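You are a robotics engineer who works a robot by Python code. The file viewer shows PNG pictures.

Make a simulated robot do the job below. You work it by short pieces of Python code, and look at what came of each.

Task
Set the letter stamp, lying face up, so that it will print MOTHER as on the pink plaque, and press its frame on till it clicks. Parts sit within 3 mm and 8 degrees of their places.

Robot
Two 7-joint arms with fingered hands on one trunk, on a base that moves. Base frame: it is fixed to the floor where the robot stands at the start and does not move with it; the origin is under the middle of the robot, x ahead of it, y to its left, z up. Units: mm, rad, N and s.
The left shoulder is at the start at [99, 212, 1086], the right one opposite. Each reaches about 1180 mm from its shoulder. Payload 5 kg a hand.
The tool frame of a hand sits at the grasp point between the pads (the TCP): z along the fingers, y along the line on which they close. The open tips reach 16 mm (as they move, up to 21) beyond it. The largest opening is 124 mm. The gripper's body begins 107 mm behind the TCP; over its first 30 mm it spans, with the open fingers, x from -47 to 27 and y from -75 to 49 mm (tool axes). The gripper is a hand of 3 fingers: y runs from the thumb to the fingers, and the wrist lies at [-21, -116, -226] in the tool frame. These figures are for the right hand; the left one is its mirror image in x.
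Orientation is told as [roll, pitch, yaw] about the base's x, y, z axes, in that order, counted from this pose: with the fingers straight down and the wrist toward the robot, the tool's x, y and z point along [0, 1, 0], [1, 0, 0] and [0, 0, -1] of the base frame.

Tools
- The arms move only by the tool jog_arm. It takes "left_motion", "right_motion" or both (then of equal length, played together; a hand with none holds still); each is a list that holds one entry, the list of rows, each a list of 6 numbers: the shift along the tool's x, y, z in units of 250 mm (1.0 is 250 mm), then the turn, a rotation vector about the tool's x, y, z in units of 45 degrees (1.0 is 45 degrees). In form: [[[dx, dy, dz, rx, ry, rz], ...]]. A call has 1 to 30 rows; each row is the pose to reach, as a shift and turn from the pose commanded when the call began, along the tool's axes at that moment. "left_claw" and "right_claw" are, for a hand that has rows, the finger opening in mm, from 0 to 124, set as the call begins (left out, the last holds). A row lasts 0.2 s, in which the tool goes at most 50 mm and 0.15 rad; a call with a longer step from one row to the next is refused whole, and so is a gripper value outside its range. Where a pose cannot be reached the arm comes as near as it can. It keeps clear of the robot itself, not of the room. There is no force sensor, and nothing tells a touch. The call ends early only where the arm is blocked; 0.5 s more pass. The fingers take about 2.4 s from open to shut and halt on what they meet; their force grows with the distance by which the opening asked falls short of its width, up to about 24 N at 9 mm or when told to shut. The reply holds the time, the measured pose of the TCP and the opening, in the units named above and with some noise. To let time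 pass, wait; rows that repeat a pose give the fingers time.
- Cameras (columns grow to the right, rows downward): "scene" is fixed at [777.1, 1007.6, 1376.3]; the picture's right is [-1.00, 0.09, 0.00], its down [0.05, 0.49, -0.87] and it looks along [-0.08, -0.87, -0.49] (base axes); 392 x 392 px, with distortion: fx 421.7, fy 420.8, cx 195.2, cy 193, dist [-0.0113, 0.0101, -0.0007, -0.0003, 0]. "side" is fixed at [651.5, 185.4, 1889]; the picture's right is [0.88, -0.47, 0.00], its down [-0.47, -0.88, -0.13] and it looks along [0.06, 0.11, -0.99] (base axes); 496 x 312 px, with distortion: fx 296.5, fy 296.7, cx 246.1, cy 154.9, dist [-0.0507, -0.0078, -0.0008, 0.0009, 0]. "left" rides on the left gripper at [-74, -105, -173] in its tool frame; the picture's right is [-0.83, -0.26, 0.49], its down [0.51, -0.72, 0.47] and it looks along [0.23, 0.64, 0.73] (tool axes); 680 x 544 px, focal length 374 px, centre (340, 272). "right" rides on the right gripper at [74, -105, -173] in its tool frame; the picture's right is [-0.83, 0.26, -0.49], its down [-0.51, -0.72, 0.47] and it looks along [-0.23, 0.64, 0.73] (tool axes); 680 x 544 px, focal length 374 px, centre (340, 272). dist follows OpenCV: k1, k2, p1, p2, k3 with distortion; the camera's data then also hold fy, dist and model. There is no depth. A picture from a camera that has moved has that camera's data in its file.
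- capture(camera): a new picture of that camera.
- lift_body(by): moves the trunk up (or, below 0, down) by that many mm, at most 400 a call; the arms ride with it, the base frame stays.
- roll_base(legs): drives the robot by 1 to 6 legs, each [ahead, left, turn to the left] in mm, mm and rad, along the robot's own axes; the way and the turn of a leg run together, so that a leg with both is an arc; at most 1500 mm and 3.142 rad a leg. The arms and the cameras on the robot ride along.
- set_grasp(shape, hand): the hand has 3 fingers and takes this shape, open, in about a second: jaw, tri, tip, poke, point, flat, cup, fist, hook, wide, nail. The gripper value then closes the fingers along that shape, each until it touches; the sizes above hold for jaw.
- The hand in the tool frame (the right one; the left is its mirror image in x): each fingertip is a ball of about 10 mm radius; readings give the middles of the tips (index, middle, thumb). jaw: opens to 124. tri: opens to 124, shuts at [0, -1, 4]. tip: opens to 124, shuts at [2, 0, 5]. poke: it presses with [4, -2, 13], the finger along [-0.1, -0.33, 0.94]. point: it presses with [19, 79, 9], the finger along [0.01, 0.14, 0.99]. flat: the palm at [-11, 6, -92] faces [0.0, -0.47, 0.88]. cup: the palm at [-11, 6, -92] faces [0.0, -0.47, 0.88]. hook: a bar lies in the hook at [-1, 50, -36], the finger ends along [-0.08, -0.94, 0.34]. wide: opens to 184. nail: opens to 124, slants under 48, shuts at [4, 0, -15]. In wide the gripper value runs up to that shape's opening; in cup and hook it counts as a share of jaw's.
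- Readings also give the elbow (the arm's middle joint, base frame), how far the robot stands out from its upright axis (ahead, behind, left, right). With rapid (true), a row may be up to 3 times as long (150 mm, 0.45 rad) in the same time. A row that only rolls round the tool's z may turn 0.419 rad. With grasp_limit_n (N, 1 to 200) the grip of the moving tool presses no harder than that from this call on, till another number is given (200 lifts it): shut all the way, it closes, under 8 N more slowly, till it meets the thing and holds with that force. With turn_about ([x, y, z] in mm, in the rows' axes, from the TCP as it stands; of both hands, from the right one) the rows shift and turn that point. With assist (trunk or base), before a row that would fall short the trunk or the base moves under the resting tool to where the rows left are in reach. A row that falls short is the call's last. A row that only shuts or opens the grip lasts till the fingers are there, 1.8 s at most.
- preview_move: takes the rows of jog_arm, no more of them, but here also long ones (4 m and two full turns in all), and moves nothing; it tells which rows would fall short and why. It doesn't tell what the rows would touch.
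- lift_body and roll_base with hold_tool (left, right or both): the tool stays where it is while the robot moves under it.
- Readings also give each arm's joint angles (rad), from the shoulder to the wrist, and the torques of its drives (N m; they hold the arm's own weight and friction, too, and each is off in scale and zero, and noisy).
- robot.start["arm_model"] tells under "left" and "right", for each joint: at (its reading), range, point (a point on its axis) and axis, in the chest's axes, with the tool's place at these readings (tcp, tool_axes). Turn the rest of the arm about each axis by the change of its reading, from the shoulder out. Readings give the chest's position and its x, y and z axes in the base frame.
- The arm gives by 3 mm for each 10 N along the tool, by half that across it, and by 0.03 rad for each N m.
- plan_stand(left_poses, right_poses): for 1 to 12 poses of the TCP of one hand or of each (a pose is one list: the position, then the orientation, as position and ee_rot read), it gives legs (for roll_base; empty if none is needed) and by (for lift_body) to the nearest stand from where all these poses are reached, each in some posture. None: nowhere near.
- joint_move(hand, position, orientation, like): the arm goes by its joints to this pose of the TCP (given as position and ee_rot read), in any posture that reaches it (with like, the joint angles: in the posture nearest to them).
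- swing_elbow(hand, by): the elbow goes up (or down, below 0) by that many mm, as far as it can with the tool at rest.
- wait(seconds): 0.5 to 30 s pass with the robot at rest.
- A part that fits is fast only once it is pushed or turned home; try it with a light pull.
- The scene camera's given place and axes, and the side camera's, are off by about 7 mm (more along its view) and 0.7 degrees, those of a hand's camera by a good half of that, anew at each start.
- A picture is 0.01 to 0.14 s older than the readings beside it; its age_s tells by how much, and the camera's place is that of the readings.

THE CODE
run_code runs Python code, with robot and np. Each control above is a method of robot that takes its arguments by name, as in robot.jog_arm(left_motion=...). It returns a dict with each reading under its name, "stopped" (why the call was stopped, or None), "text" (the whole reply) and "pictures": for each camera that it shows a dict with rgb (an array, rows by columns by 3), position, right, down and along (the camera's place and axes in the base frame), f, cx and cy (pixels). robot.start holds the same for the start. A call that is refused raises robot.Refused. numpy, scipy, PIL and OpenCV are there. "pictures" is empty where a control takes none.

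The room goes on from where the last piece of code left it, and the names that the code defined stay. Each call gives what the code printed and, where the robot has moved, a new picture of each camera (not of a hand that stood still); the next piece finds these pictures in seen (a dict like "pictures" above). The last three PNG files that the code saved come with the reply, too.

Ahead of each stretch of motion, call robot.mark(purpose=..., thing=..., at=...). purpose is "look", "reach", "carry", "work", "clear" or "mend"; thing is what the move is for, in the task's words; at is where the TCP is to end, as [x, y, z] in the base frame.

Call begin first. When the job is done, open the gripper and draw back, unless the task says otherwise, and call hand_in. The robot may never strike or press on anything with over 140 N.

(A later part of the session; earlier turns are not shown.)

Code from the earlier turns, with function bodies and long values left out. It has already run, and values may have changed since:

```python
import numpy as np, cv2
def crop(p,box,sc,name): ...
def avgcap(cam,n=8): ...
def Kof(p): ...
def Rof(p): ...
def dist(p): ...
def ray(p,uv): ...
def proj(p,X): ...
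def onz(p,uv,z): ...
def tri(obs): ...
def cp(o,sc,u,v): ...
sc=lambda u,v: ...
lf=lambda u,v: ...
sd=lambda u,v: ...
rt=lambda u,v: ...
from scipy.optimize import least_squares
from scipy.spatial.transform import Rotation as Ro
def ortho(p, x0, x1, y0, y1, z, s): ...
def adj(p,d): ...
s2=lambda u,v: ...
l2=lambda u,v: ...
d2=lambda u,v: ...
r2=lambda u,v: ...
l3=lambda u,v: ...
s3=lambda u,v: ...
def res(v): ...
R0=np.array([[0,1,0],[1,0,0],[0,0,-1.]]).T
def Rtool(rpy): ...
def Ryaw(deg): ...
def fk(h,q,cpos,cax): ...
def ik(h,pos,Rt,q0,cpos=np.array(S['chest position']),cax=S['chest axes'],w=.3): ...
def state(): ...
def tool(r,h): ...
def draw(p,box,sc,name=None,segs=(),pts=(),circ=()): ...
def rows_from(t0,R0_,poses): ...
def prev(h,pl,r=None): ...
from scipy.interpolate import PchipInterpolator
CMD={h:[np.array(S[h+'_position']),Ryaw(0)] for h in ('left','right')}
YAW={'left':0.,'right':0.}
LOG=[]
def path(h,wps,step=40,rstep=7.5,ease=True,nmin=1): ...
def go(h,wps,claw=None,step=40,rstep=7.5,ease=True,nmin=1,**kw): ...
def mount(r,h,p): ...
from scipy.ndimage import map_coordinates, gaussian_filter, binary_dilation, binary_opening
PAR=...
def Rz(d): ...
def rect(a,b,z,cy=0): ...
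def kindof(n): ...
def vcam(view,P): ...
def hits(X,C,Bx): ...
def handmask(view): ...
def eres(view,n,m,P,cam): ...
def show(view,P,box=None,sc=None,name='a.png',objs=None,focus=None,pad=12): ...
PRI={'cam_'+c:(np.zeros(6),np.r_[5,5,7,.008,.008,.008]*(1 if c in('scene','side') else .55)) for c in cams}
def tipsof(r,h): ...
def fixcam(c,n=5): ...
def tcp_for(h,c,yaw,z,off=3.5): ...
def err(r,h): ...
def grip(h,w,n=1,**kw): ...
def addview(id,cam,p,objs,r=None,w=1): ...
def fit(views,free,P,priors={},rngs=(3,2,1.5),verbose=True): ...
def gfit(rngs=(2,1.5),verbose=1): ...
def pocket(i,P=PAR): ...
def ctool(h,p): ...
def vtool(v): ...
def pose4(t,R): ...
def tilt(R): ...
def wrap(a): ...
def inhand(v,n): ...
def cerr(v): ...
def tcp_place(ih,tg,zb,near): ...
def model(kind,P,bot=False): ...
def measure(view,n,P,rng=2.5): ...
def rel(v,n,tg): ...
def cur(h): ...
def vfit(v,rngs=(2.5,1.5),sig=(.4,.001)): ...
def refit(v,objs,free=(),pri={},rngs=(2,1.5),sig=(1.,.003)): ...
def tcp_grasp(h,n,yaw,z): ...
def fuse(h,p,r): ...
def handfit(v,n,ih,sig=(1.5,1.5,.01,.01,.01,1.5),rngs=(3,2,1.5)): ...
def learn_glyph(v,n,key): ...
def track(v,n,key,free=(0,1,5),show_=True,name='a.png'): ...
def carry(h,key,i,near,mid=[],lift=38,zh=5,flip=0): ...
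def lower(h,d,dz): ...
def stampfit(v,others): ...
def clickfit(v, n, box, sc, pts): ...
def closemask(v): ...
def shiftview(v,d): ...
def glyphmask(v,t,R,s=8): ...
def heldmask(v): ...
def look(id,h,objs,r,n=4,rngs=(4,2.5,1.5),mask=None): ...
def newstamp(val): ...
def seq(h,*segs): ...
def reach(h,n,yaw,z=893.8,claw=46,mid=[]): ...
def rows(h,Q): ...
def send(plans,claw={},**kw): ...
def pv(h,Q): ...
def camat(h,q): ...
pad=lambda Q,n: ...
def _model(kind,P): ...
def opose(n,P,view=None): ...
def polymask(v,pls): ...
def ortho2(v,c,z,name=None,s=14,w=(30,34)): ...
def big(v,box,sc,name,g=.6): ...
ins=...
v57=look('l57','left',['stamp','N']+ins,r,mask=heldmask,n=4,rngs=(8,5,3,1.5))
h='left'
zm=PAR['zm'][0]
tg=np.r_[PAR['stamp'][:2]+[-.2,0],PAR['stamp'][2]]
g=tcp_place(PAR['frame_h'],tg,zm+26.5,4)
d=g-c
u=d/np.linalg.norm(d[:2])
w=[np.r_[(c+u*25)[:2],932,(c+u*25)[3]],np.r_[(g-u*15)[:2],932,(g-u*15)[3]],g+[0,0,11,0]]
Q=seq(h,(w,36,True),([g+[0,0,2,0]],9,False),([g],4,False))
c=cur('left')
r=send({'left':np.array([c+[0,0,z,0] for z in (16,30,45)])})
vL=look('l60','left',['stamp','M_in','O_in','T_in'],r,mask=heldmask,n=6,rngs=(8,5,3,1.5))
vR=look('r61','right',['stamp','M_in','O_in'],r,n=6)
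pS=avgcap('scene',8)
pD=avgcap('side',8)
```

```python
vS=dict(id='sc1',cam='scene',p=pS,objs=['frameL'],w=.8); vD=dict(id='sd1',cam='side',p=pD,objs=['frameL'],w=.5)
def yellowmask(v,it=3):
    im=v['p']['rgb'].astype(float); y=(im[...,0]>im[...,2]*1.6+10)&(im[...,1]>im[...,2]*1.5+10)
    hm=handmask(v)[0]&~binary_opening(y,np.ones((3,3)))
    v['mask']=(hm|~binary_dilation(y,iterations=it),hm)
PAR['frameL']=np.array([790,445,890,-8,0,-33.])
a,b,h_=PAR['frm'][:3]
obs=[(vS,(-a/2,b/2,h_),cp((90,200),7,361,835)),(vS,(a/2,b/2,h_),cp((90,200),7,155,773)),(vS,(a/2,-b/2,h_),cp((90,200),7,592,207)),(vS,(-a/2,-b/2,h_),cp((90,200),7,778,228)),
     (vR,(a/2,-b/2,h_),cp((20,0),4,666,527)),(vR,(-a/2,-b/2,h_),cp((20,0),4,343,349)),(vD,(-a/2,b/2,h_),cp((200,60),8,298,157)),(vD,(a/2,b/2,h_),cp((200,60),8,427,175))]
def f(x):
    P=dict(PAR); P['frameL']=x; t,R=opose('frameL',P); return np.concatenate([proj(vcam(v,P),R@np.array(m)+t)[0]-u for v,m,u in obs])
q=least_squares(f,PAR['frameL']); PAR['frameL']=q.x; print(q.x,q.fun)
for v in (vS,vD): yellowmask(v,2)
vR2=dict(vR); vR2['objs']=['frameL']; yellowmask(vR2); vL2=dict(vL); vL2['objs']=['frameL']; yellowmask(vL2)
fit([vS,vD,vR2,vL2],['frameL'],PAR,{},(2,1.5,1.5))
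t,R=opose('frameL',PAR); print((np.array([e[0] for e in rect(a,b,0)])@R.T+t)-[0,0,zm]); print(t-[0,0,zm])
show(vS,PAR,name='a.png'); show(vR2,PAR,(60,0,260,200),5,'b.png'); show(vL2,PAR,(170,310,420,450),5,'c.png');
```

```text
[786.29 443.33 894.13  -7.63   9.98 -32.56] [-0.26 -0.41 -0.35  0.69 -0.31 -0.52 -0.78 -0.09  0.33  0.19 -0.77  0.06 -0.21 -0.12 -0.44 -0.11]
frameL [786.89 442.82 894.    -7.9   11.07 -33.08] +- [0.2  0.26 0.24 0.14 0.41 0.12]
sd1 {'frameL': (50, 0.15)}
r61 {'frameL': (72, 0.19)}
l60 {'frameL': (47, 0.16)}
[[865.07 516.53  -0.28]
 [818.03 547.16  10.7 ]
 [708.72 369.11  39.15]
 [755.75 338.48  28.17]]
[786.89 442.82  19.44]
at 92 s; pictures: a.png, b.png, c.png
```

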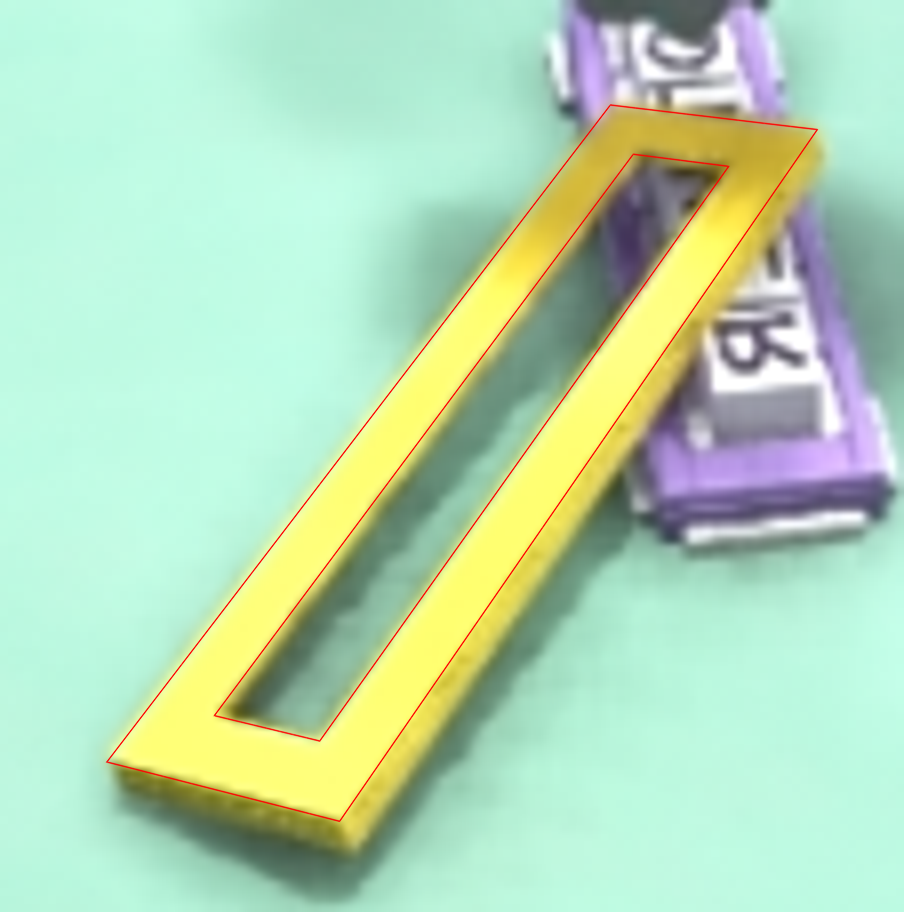

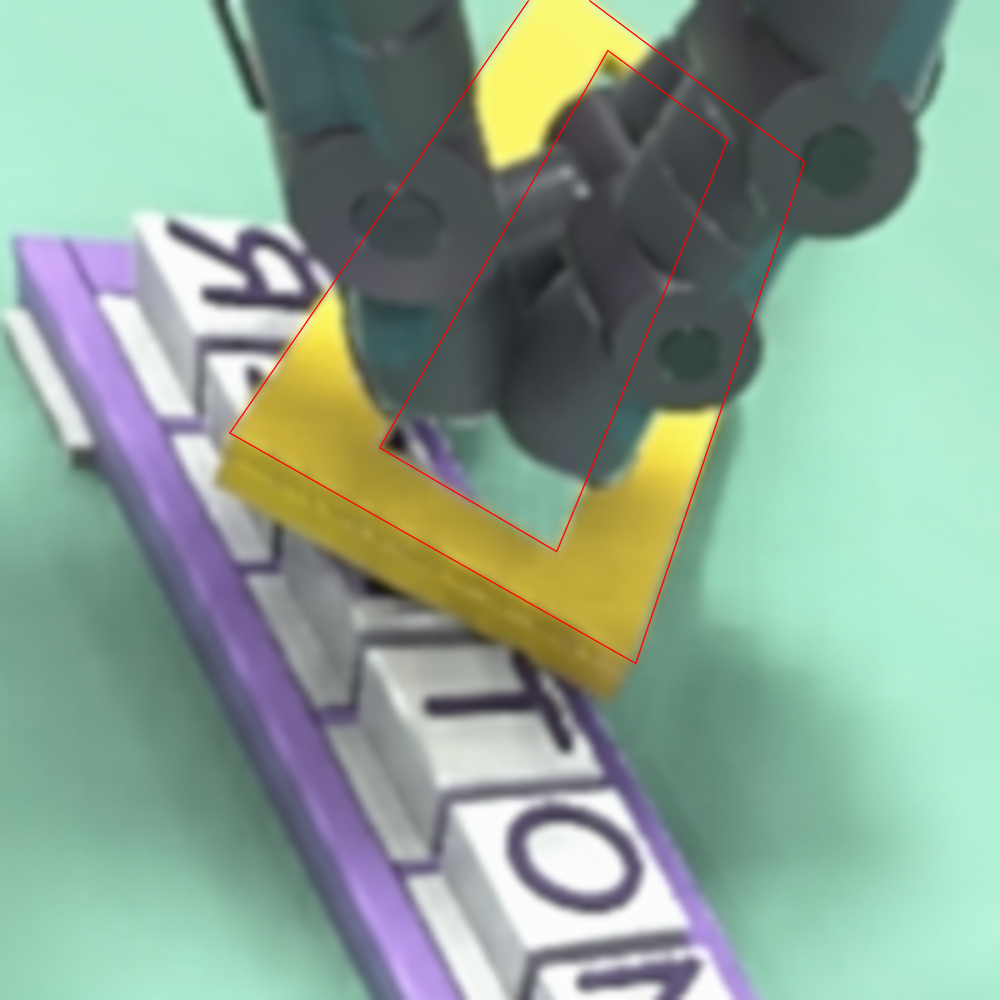

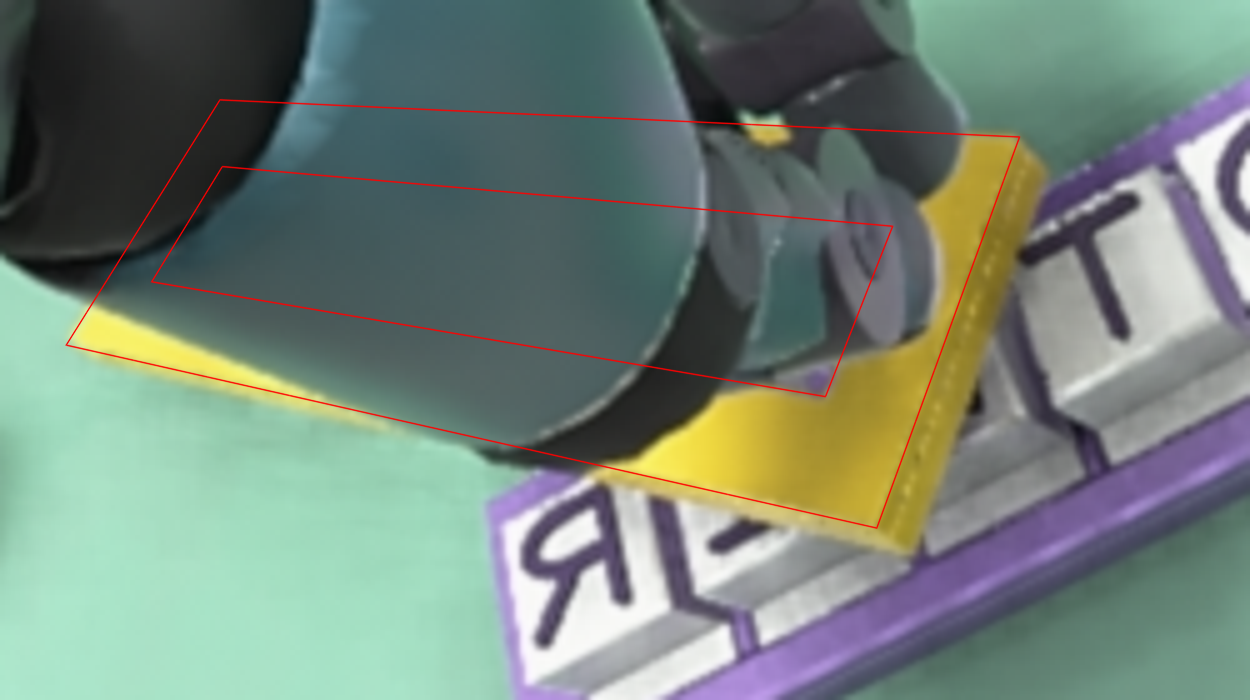

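```python
def path6(h,wps,step=35,rstep=7.5,ease=True):
    p0,Rs=CMD[h]
    P=np.array([np.r_[p0,0,0,0]]+[np.r_[p,np.degrees(Ro.from_matrix(R@Rs.T).as_rotvec())] for p,R in wps])
    ln=lambda d:np.maximum(np.linalg.norm(d[:,:3],axis=1)/step,np.linalg.norm(d[:,3:],axis=1)/rstep)+1e-7
    s=np.r_[0,np.cumsum(ln(np.diff(P,axis=0)))]; f=PchipInterpolator(s,P); ss=np.linspace(0,s[-1],600); c=np.r_[0,np.cumsum(ln(np.diff(f(ss),axis=0)))]
    if ease and c[-1]>2: w=np.ones(int(np.ceil(c[-1]+1))); w[0]=.55; w[-1]=.45
    else: w=np.ones(max(1,int(np.ceil(c[-1]))))
    return [(q[:3],Ro.from_rotvec(np.radians(q[3:])).as_matrix()@Rs) for q in f(np.interp(np.cumsum(w)/w.sum()*c[-1],c,ss))]
def send6(h,poses,claw=None,**kw):
    a={h+'_motion':[rows_from(*CMD[h],poses)]}
    if claw is not None: a[h+'_claw']=claw
    r=robot.jog_arm(**a,**kw); CMD[h]=[np.array(poses[-1][0]),poses[-1][1]]; e=Ro.from_matrix(CMD[h][1]@R0.T).as_euler('xyz',degrees=True); YAW[h]=e[2]
    print(h,'cmd',CMD[h][0],e,'got',r[h+'_position'],np.degrees(r[h+'_ee_rot']).round(2),'w',r[h+'_grip_width'],'rows',len(poses),'t',r['clock'],'stopped',r['stopped'],r[h+'_fingertips'])
    LOG.append(r); return r
def pv6(h,poses):
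    t=robot.preview_move(**{h+'_motion':[rows_from(*CMD[h],poses)]})['text']; print(t); return t.startswith('every row')
def inhand(v,n):
    t,R=vtool(v); U=R@R0.T; to,Rq=opose(n,PAR,v); e=Ro.from_matrix(U.T@Rq).as_euler('yxz',degrees=True) if 0 else Ro.from_matrix(U.T@Rq).as_euler('xyz',degrees=True); return np.r_[U.T@(to-t),e]
tF,RF=opose('frameL',PAR); RG=RF@R0; pG=tF+RF@np.array([0,-2,8.3]); nF=RF[:,2]; print(pG,nF)
robot.mark(purpose='mend',thing='frame',at=[round(x) for x in pG])
Q=path6('left',[(pG+nF*52+RF@[0,-25,0],RG),(pG+nF*32,RG)],step=25)
if pv6('left',Q+[(pG,RG)]):
    r=send6('left',Q,68)
    vL=look('l62','left',['stamp','M_in','O_in'],r,mask=heldmask,n=6,rngs=(8,5,3,1.5)); vR=look('r63','right',['stamp','M_in','O_in'],r,n=6)
    show(vL,PAR,(180,200,680,544),2,'a.png',objs=['frameL','stamp']); draw(vcam(vR,PAR),(60,0,300,200),4,'b.png',circ=[(x,10) for x in tipsof(r,'left')])
```

```text
[787.8  441.22 902.33] [0.23 0.01 0.97]
every row is in reach
left fingertips at the last pose, as now bent (base frame): [[788.0, 431.0, 896.0], [801.0, 450.0, 894.0], [783.0, 445.0, 900.0]]
left cmd [795.3  441.59 933.44] [ -7.9   11.07 -33.08] got [794.2, 442.1, 934.6] [ -8.19  10.89 -33.35] w 66.2 rows 8 t 93.7 stopped None [[-7.6, 43.1, 5.0], [16.9, 44.5, 5.1], [0.0, -45.1, 3.8]]
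v_l62 [ 0.35 -0.64  0.26  0.14  0.1   0.18] +- [0.38 0.44 0.3  0.08 0.09 0.06]
l62 {'stamp': (166, 0.49), 'M_in': (84, 0.29), 'O_in': (75, 0.39)}
cerr [-1.44  0.33  1.08 -0.49] tilt [-8.19 10.86]
v_r63 [ 0.04 -0.15  0.16 -0.    0.    0.04] +- [0.42 0.38 0.51 0.08 0.08 0.07]
r63 {'stamp': (99, 0.18), 'M_in': (75, 0.21), 'O_in': (63, 0.19)}
cerr [ 0.6   1.63  2.59 -0.19] tilt [0.09 0.11]
at 94 s; pictures: scene, left, side, a.png, b.png
```

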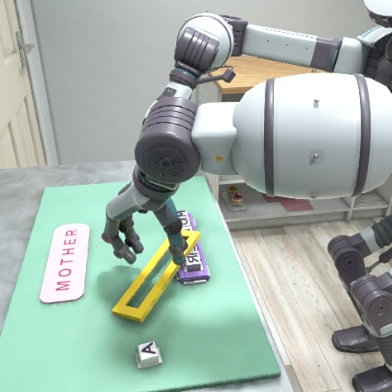

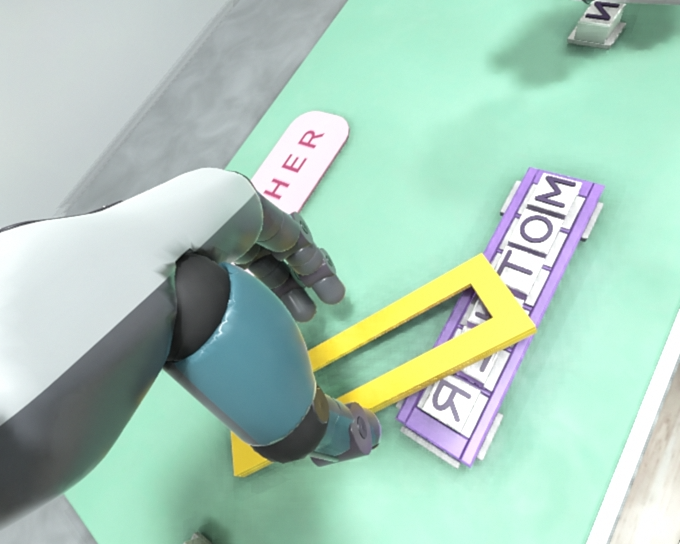

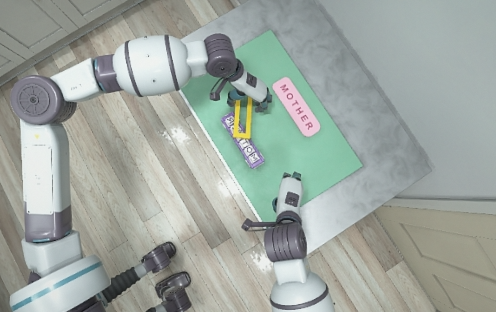

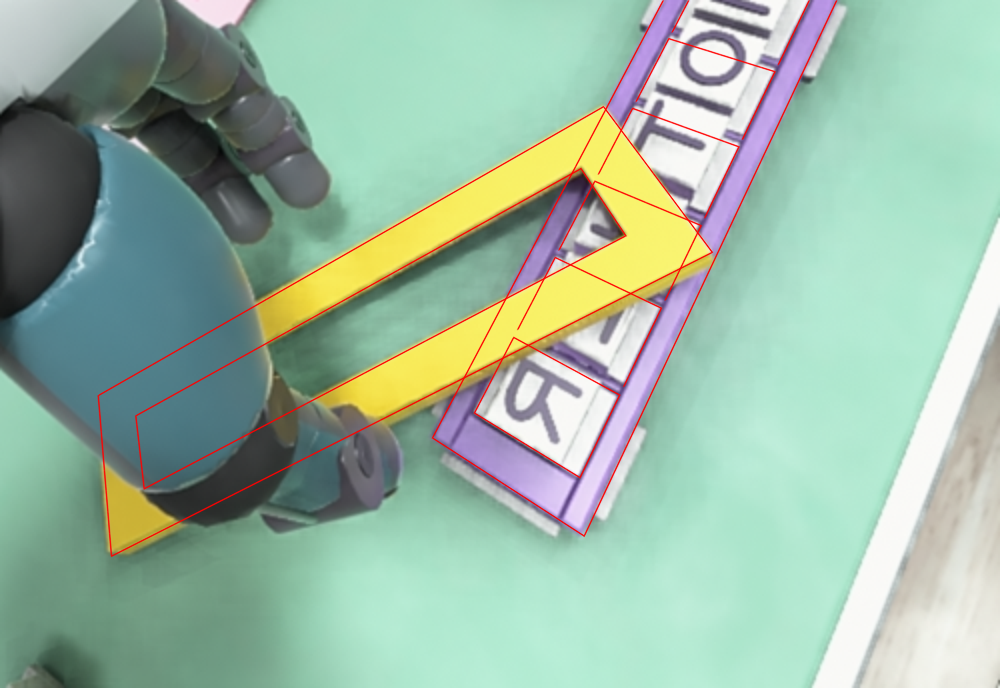

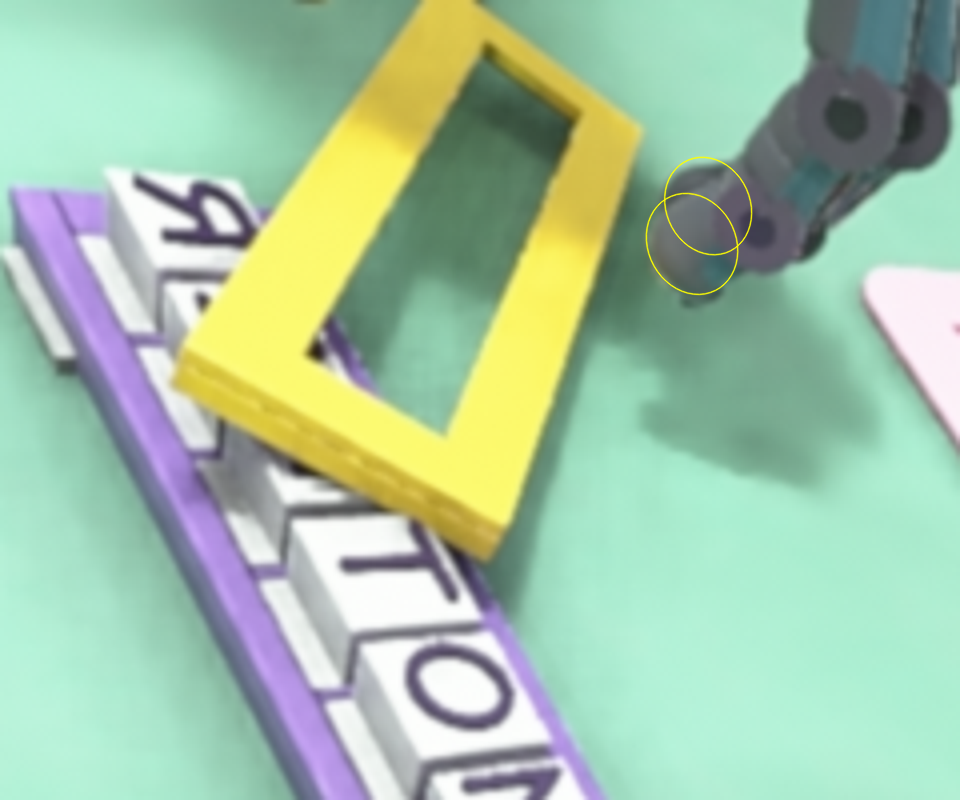

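```python
def stampmask(v):
    im=v['p']['rgb'].astype(float); y=(im[...,0]>im[...,2]*1.6+10)&(im[...,1]>im[...,2]*1.5+10); y=binary_dilation(binary_opening(y,np.ones((3,3))),iterations=4)
    if v['cam']=='left': heldmask(v); m=v['mask'][0]|y
    else: m=handmask(v)[0]|y
    v['mask']=(m,m)
def dual(v,objs):
    w=dict(v); w['objs']=objs; w.pop('mask',None); yellowmask(w); return w
for v in (vL,vR): stampmask(v); v['objs']=['stamp','M_in','O_in','T_in','R_in']
vL['objs']+=['N']
fL,fR=dual(vL,['frameL']),dual(vR,['frameL'])
fit([vL,vR,fL,fR,vS],['frameL','stamp','M_in','O_in','T_in','R_in','v_l62','v_r63'],PAR,PRI,(2.5,2,1.5)); print(PAR['v_l62'])
vL['tool']=vtool(vL); print(inhand(vL,'frameL'),cerr(vL))
tF,RF=opose('frameL',PAR); RG=RF@R0; pG=tF+RF@np.array([0,-2,8.3]); nF=RF[:,2]; print(pG)
Rc=Ro.from_rotvec([0,0,np.radians(.25)]).as_matrix()@RG; pc=pG+[.8,0,0]
r=send6('left',[(pc+nF*z,Rc) for z in (22,11,3.5,0.5,0)])
vL=look('l64','left',[],r,n=6); vR=look('r65','right',[],r,n=6)
for v in (vL,vR): stampmask(v); v['objs']=['stamp','M_in','O_in','T_in','R_in']
fL,fR=dual(vL,['frameL']),dual(vR,['frameL'])
fit([vL,vR,fL,fR],['frameL','v_l64','v_r65'],PAR,PRI,(4,2.5,1.5)); vL['tool']=vtool(vL); print(inhand(vL,'frameL'),cerr(vL))
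show(vL,PAR,(180,200,680,544),2,'a.png',objs=['frameL']); draw(vcam(vR,PAR),(100,0,260,130),7,'b.png',circ=[(x,10) for x in tipsof(r,'left')]); draw(fixcam('scene',8),(100,210,220,330),8,'c.png',circ=[(x,10) for x in tipsof(r,'left')]);
```

```text
frameL [786.69 443.19 894.62  -7.88  10.86 -33.15] +- [0.26 0.31 0.2  0.09 0.3  0.09]
stamp [734.6  351.65   3.9 ] +- [0.22 0.32 0.09]
M_in [739.65 276.68   3.05] +- [0.18 0.31 0.42]
O_in [737.64 306.91   3.84] +- [0.19 0.35 0.46]
T_in [735.4  336.21   3.69] +- [0.21 0.37 0.48]
R_in [729.35 426.95   4.01] +- [0.26 0.37 0.47]
l62 {'frameL': (127, 0.15)}
r63 {'frameL': (180, 0.14)}
sc1 {'frameL': (122, 0.16)}
[ 0.43  0.1   0.04  0.    0.   -0.  ]
[  1.92   2.72 -40.06   0.36  -0.05   0.19] [-2.18  1.05  0.86 -0.27]
[787.57 441.6  902.97]
left cmd [788.37 441.6  902.97] [ -7.88  10.86 -32.9 ] got [788.3, 441.4, 900.8] [ -8.02  10.83 -32.83] w 66.2 rows 5 t 94.9 stopped None [[-7.6, 43.1, 5.0], [16.9, 44.5, 5.1], [0.0, -45.1, 3.8]]
cerr [-0.42  0.69 -1.11  0.16] tilt [-7.94 10.85]
cerr [ 0.48  1.49  2.56 -0.16] tilt [0.07 0.12]
frameL [786.71 443.18 894.55  -7.89  10.71 -33.11] +- [0.1  0.1  0.2  0.09 0.28 0.08]
r65 {'stamp': (72, 0.12), 'M_in': (80, 0.25), 'O_in': (67, 0.25), 'T_in': (54, 0.18), 'R_in': (53, 0.29)}
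l64 {'frameL': (145, 0.14)}
r65 {'frameL': (180, 0.18)}
[ 1.04  1.13 -8.58  0.26 -0.1  -0.41] [-1.1   1.32  0.28  0.19]
at 95 s; pictures: scene, left, side, a.png, b.png, c.png
```

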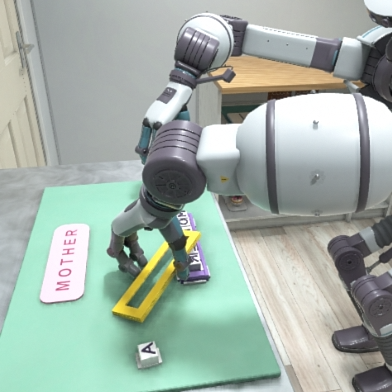

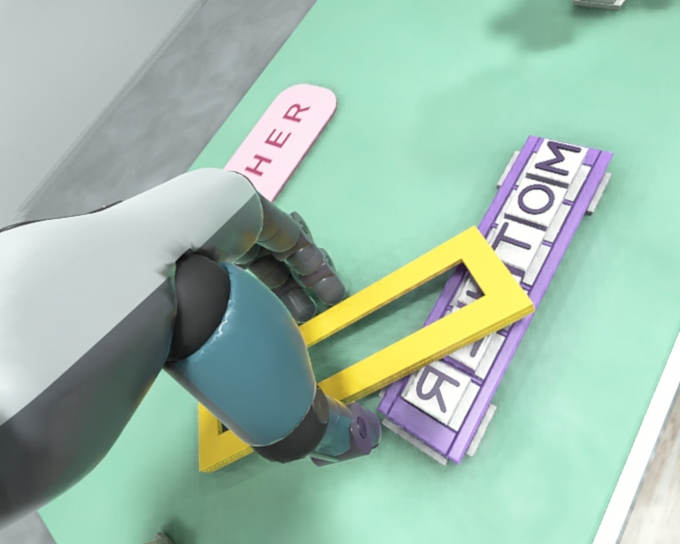

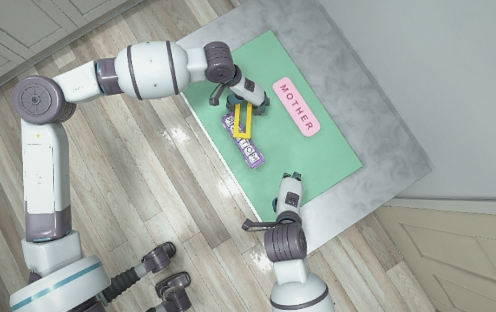

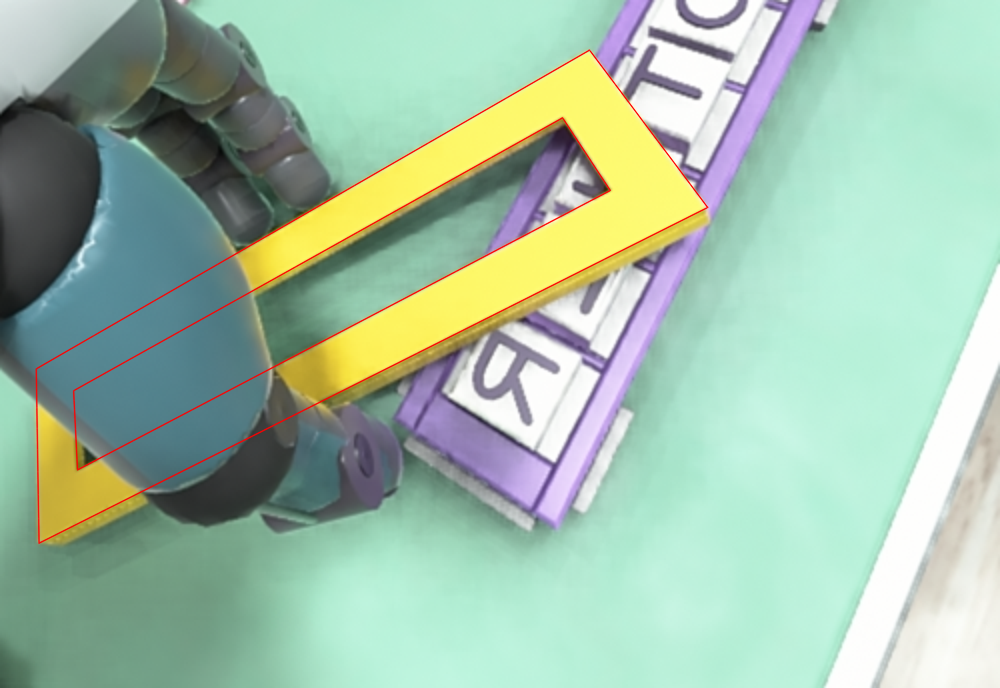

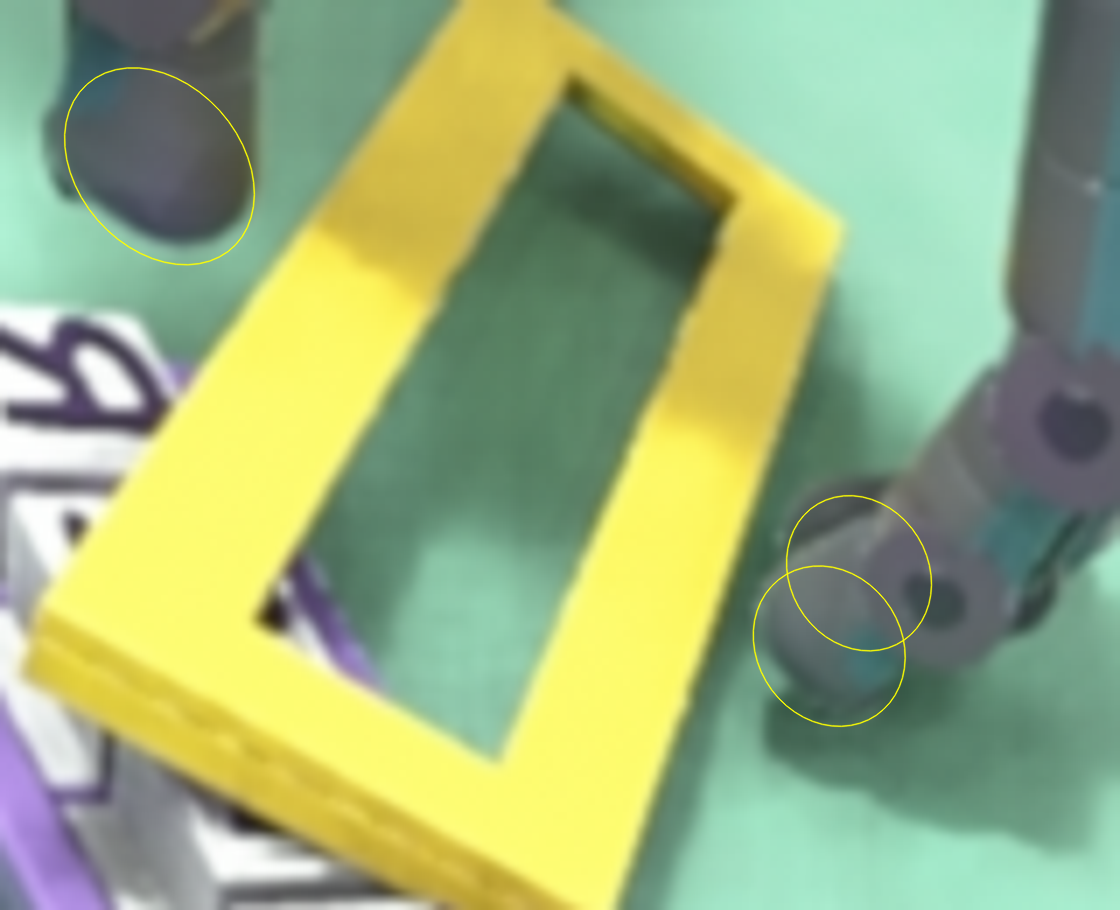

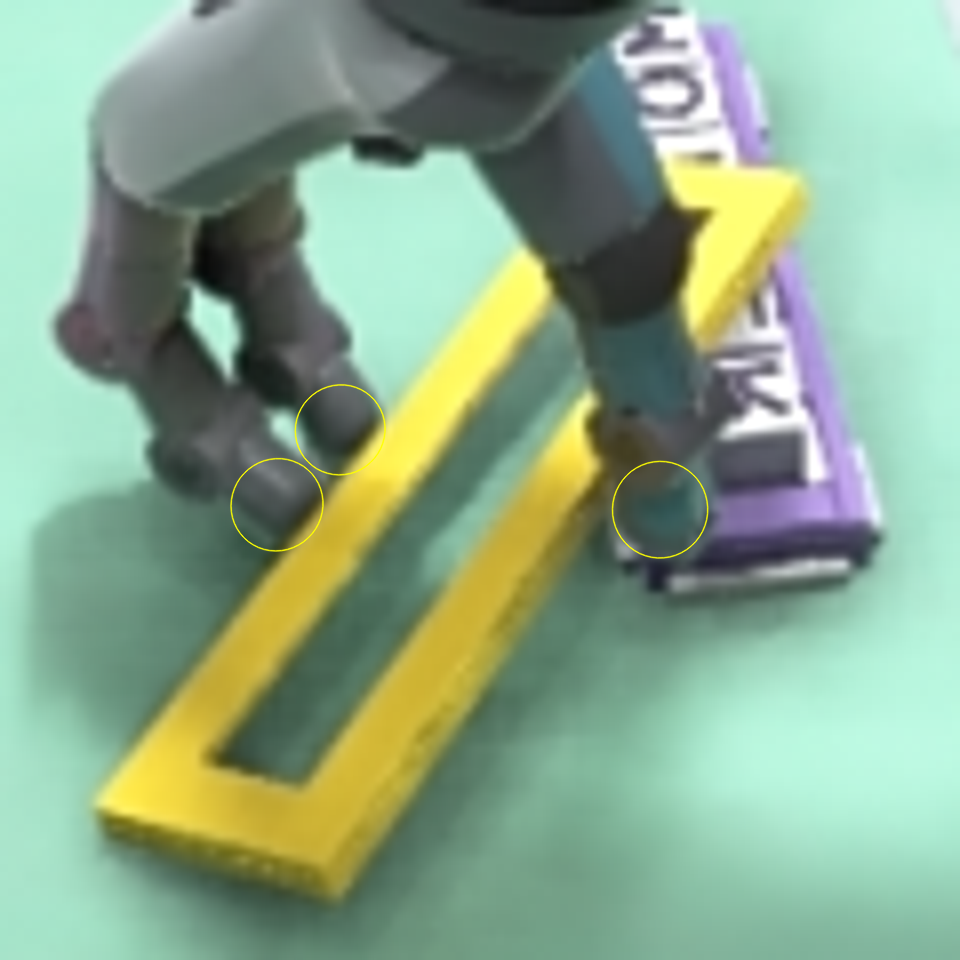

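```python
def both(idn,r,ih0,sig=(3,3,3,3,3,3),rngs=(5,3,2,1.5),name='frame_h',extra=[]):
    vL=look('l%d'%idn,'left',[],r,n=6); vR=look('r%d'%(idn+1),'right',[],r,n=6)
    for v in (vL,vR): stampmask(v); v['objs']=['stamp','M_in','O_in','T_in','R_in']+extra
    PAR[name]=np.array(ih0,float); t,R=opose(name,PAR,vL); PAR['frameW']=w6(t,R)
    fL,fR=dual(vL,['frameW']),dual(vR,['frameW'])
    fit([vL,vR,fL,fR],['frameW','v_'+vL['id'],'v_'+vR['id']],PAR,{**PRI,'frameW':(PAR['frameW'].copy(),np.array(sig,float))},rngs)
    vL['tool']=vtool(vL); vR['tool']=vL['tool']; t,R=vL['tool']; U=R@R0.T; to,Rq=opose('frameW',PAR); PAR[name]=w6(U.T@(to-t),U.T@Rq)
    print('in hand',PAR[name],'cerr',cerr(vL)); return vL,vR
def w6(t,R): return np.r_[t,Ro.from_matrix(R).as_euler('xyz',degrees=True)]
p,R=CMD['left']
r=send6('left',[(p+RF@[.8,0,0],R)]*4,0,grasp_limit_n=8)
vL,vR=both(66,r,[0,1.1,-8.3,.26,-.1,-.4])
p,R=CMD['left']
r=send6('left',path6('left',[(p+[0,0,8],R),(p+[0,0,28],Ryaw(-28))],step=12,rstep=5))
vL,vR=both(68,r,PAR['frame_h'])
show(vL,PAR,(180,200,680,544),2,'a.png',objs=['frameW']); show(vR,PAR,(60,0,300,200),4,'b.png',objs=['frameW']);
```

```text
left cmd [789.03 441.18 902.82] [ -7.88  10.86 -32.9 ] got [790.1, 441.8, 902.2] [ -8.02  10.83 -32.83] w 51.2 rows 4 t 96.5 stopped None [[-7.4, 34.1, 4.1], [15.7, 35.1, 4.7], [0.1, -37.9, 3.3]]
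cerr [ 0.2   0.74 -0.12  0.13] tilt [-7.97 10.84]
cerr [ 0.49  1.49  2.57 -0.16] tilt [0.07 0.12]
frameW [786.25 443.45 895.09  -7.59  11.   -32.27] +- [0.1  0.11 0.2  0.09 0.28 0.08]
r67 {'stamp': (70, 0.12), 'M_in': (77, 0.15), 'O_in': (59, 0.13), 'T_in': (46, 0.14), 'R_in': (51, 0.2)}
l66 {'frameW': (144, 0.18)}
r67 {'frameW': (169, 0.17)}
in hand [-0.73  1.4  -7.94  0.41  0.03  0.48] cerr [-1.03  0.84  0.04  0.15]
left cmd [789.03 441.18 930.82] [  0.   0. -28.] got [789.1, 440.8, 931.5] [ -0.06  -0.06 -27.96] w 51.1 rows 5 t 97.9 stopped None [[-10.0, 34.2, 4.7], [15.7, 35.1, 4.7], [0.1, -37.9, 3.3]]
cerr [-0.93  0.36  0.94  0.06] tilt [-0.08 -0.1 ]
cerr [ 0.28  1.42  2.71 -0.16] tilt [0.08 0.12]
frameW [787.32 443.54 923.23   0.51   0.07 -27.52] +- [0.13 0.1  0.25 0.12 0.29 0.09]
r69 {'stamp': (75, 0.13), 'M_in': (75, 0.16), 'O_in': (56, 0.11), 'T_in': (51, 0.15), 'R_in': (52, 0.28)}
l68 {'frameW': (145, 0.14)}
r69 {'frameW': (116, 0.14)}
in hand [-0.64  1.43 -8.03  0.56 -0.03  0.44] cerr [-1.8   0.8   0.44  0.05]
at 98 s; pictures: scene, left, side, a.png, b.png
```

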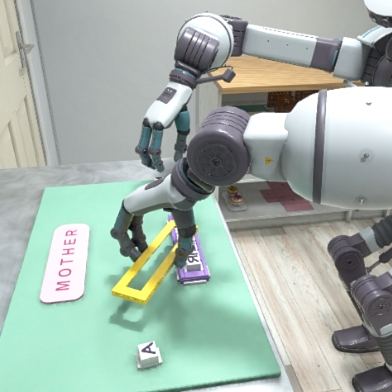

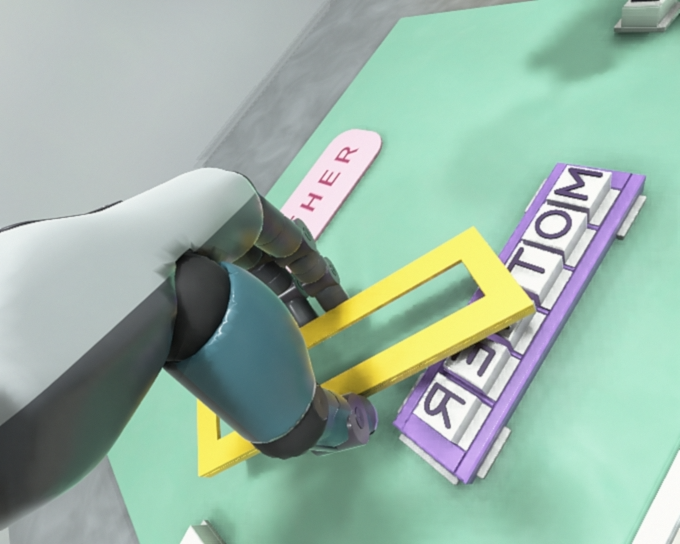

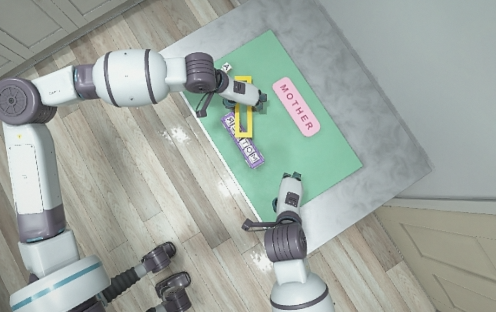

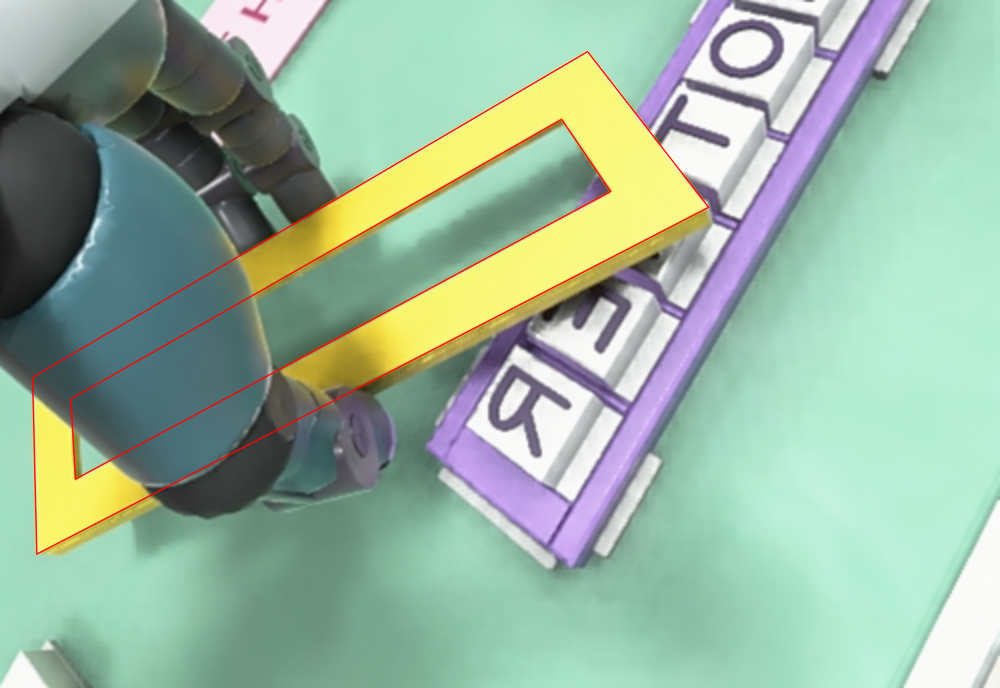

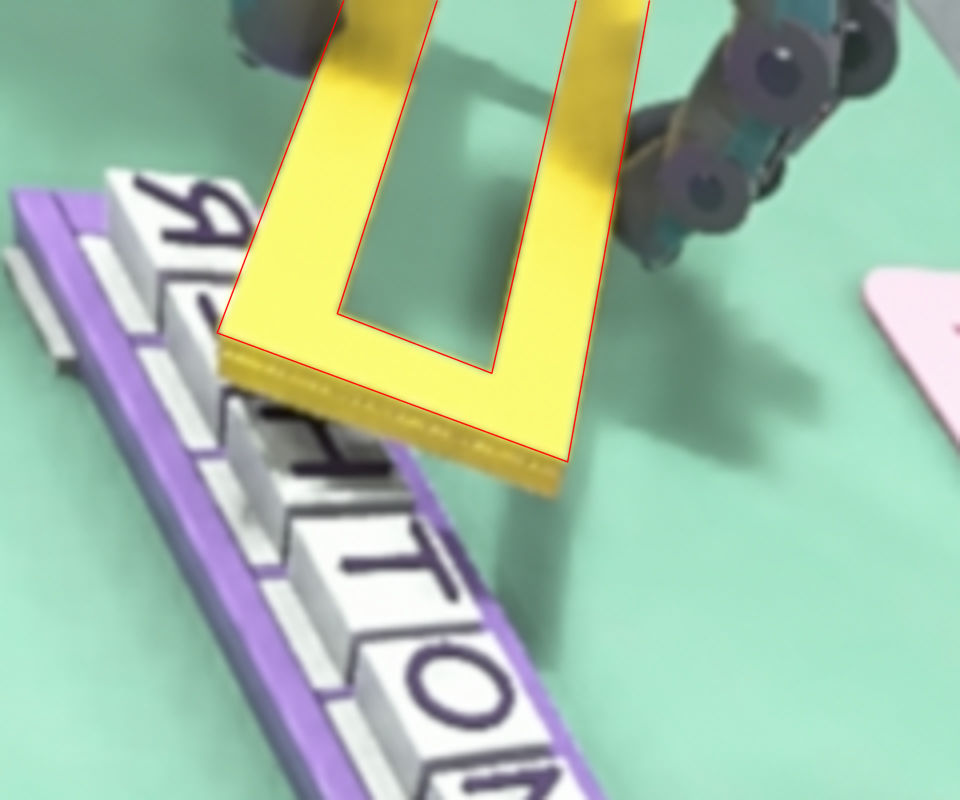

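```python
import inspect
print(CMD, YAW)
for k in ['zm','stamp','stp','frame_h','frameW','frame']+ins: print(k,np.round(PAR[k],2) if k in PAR else None)
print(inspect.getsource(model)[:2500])
from PIL import Image
for c in ['left','right','side']:
    p=robot.capture(camera=c)['pictures'][c]
    Image.fromarray(p['rgb']).resize((p['rgb'].shape[1]*2,p['rgb'].shape[0]*2),Image.LANCZOS).save(c+'_now.png')
```

```text
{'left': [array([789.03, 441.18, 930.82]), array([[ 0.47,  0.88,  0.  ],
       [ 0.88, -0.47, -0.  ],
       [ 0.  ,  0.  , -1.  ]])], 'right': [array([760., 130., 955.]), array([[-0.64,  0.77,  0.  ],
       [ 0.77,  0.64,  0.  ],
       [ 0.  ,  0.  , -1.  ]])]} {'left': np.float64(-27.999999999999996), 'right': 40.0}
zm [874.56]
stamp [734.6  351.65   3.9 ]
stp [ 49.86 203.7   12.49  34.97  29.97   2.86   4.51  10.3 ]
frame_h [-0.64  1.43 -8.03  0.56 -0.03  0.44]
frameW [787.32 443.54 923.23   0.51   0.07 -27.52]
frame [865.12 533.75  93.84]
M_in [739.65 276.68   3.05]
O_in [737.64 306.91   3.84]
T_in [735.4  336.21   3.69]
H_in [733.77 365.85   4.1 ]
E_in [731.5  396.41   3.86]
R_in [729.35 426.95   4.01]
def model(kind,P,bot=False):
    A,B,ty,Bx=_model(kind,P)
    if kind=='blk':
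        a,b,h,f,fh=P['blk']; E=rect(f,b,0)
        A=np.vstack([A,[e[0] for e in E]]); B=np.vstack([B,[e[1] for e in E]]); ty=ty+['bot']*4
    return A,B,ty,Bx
at 98 s; pictures: left_now.png, right_now.png, side_now.png
```

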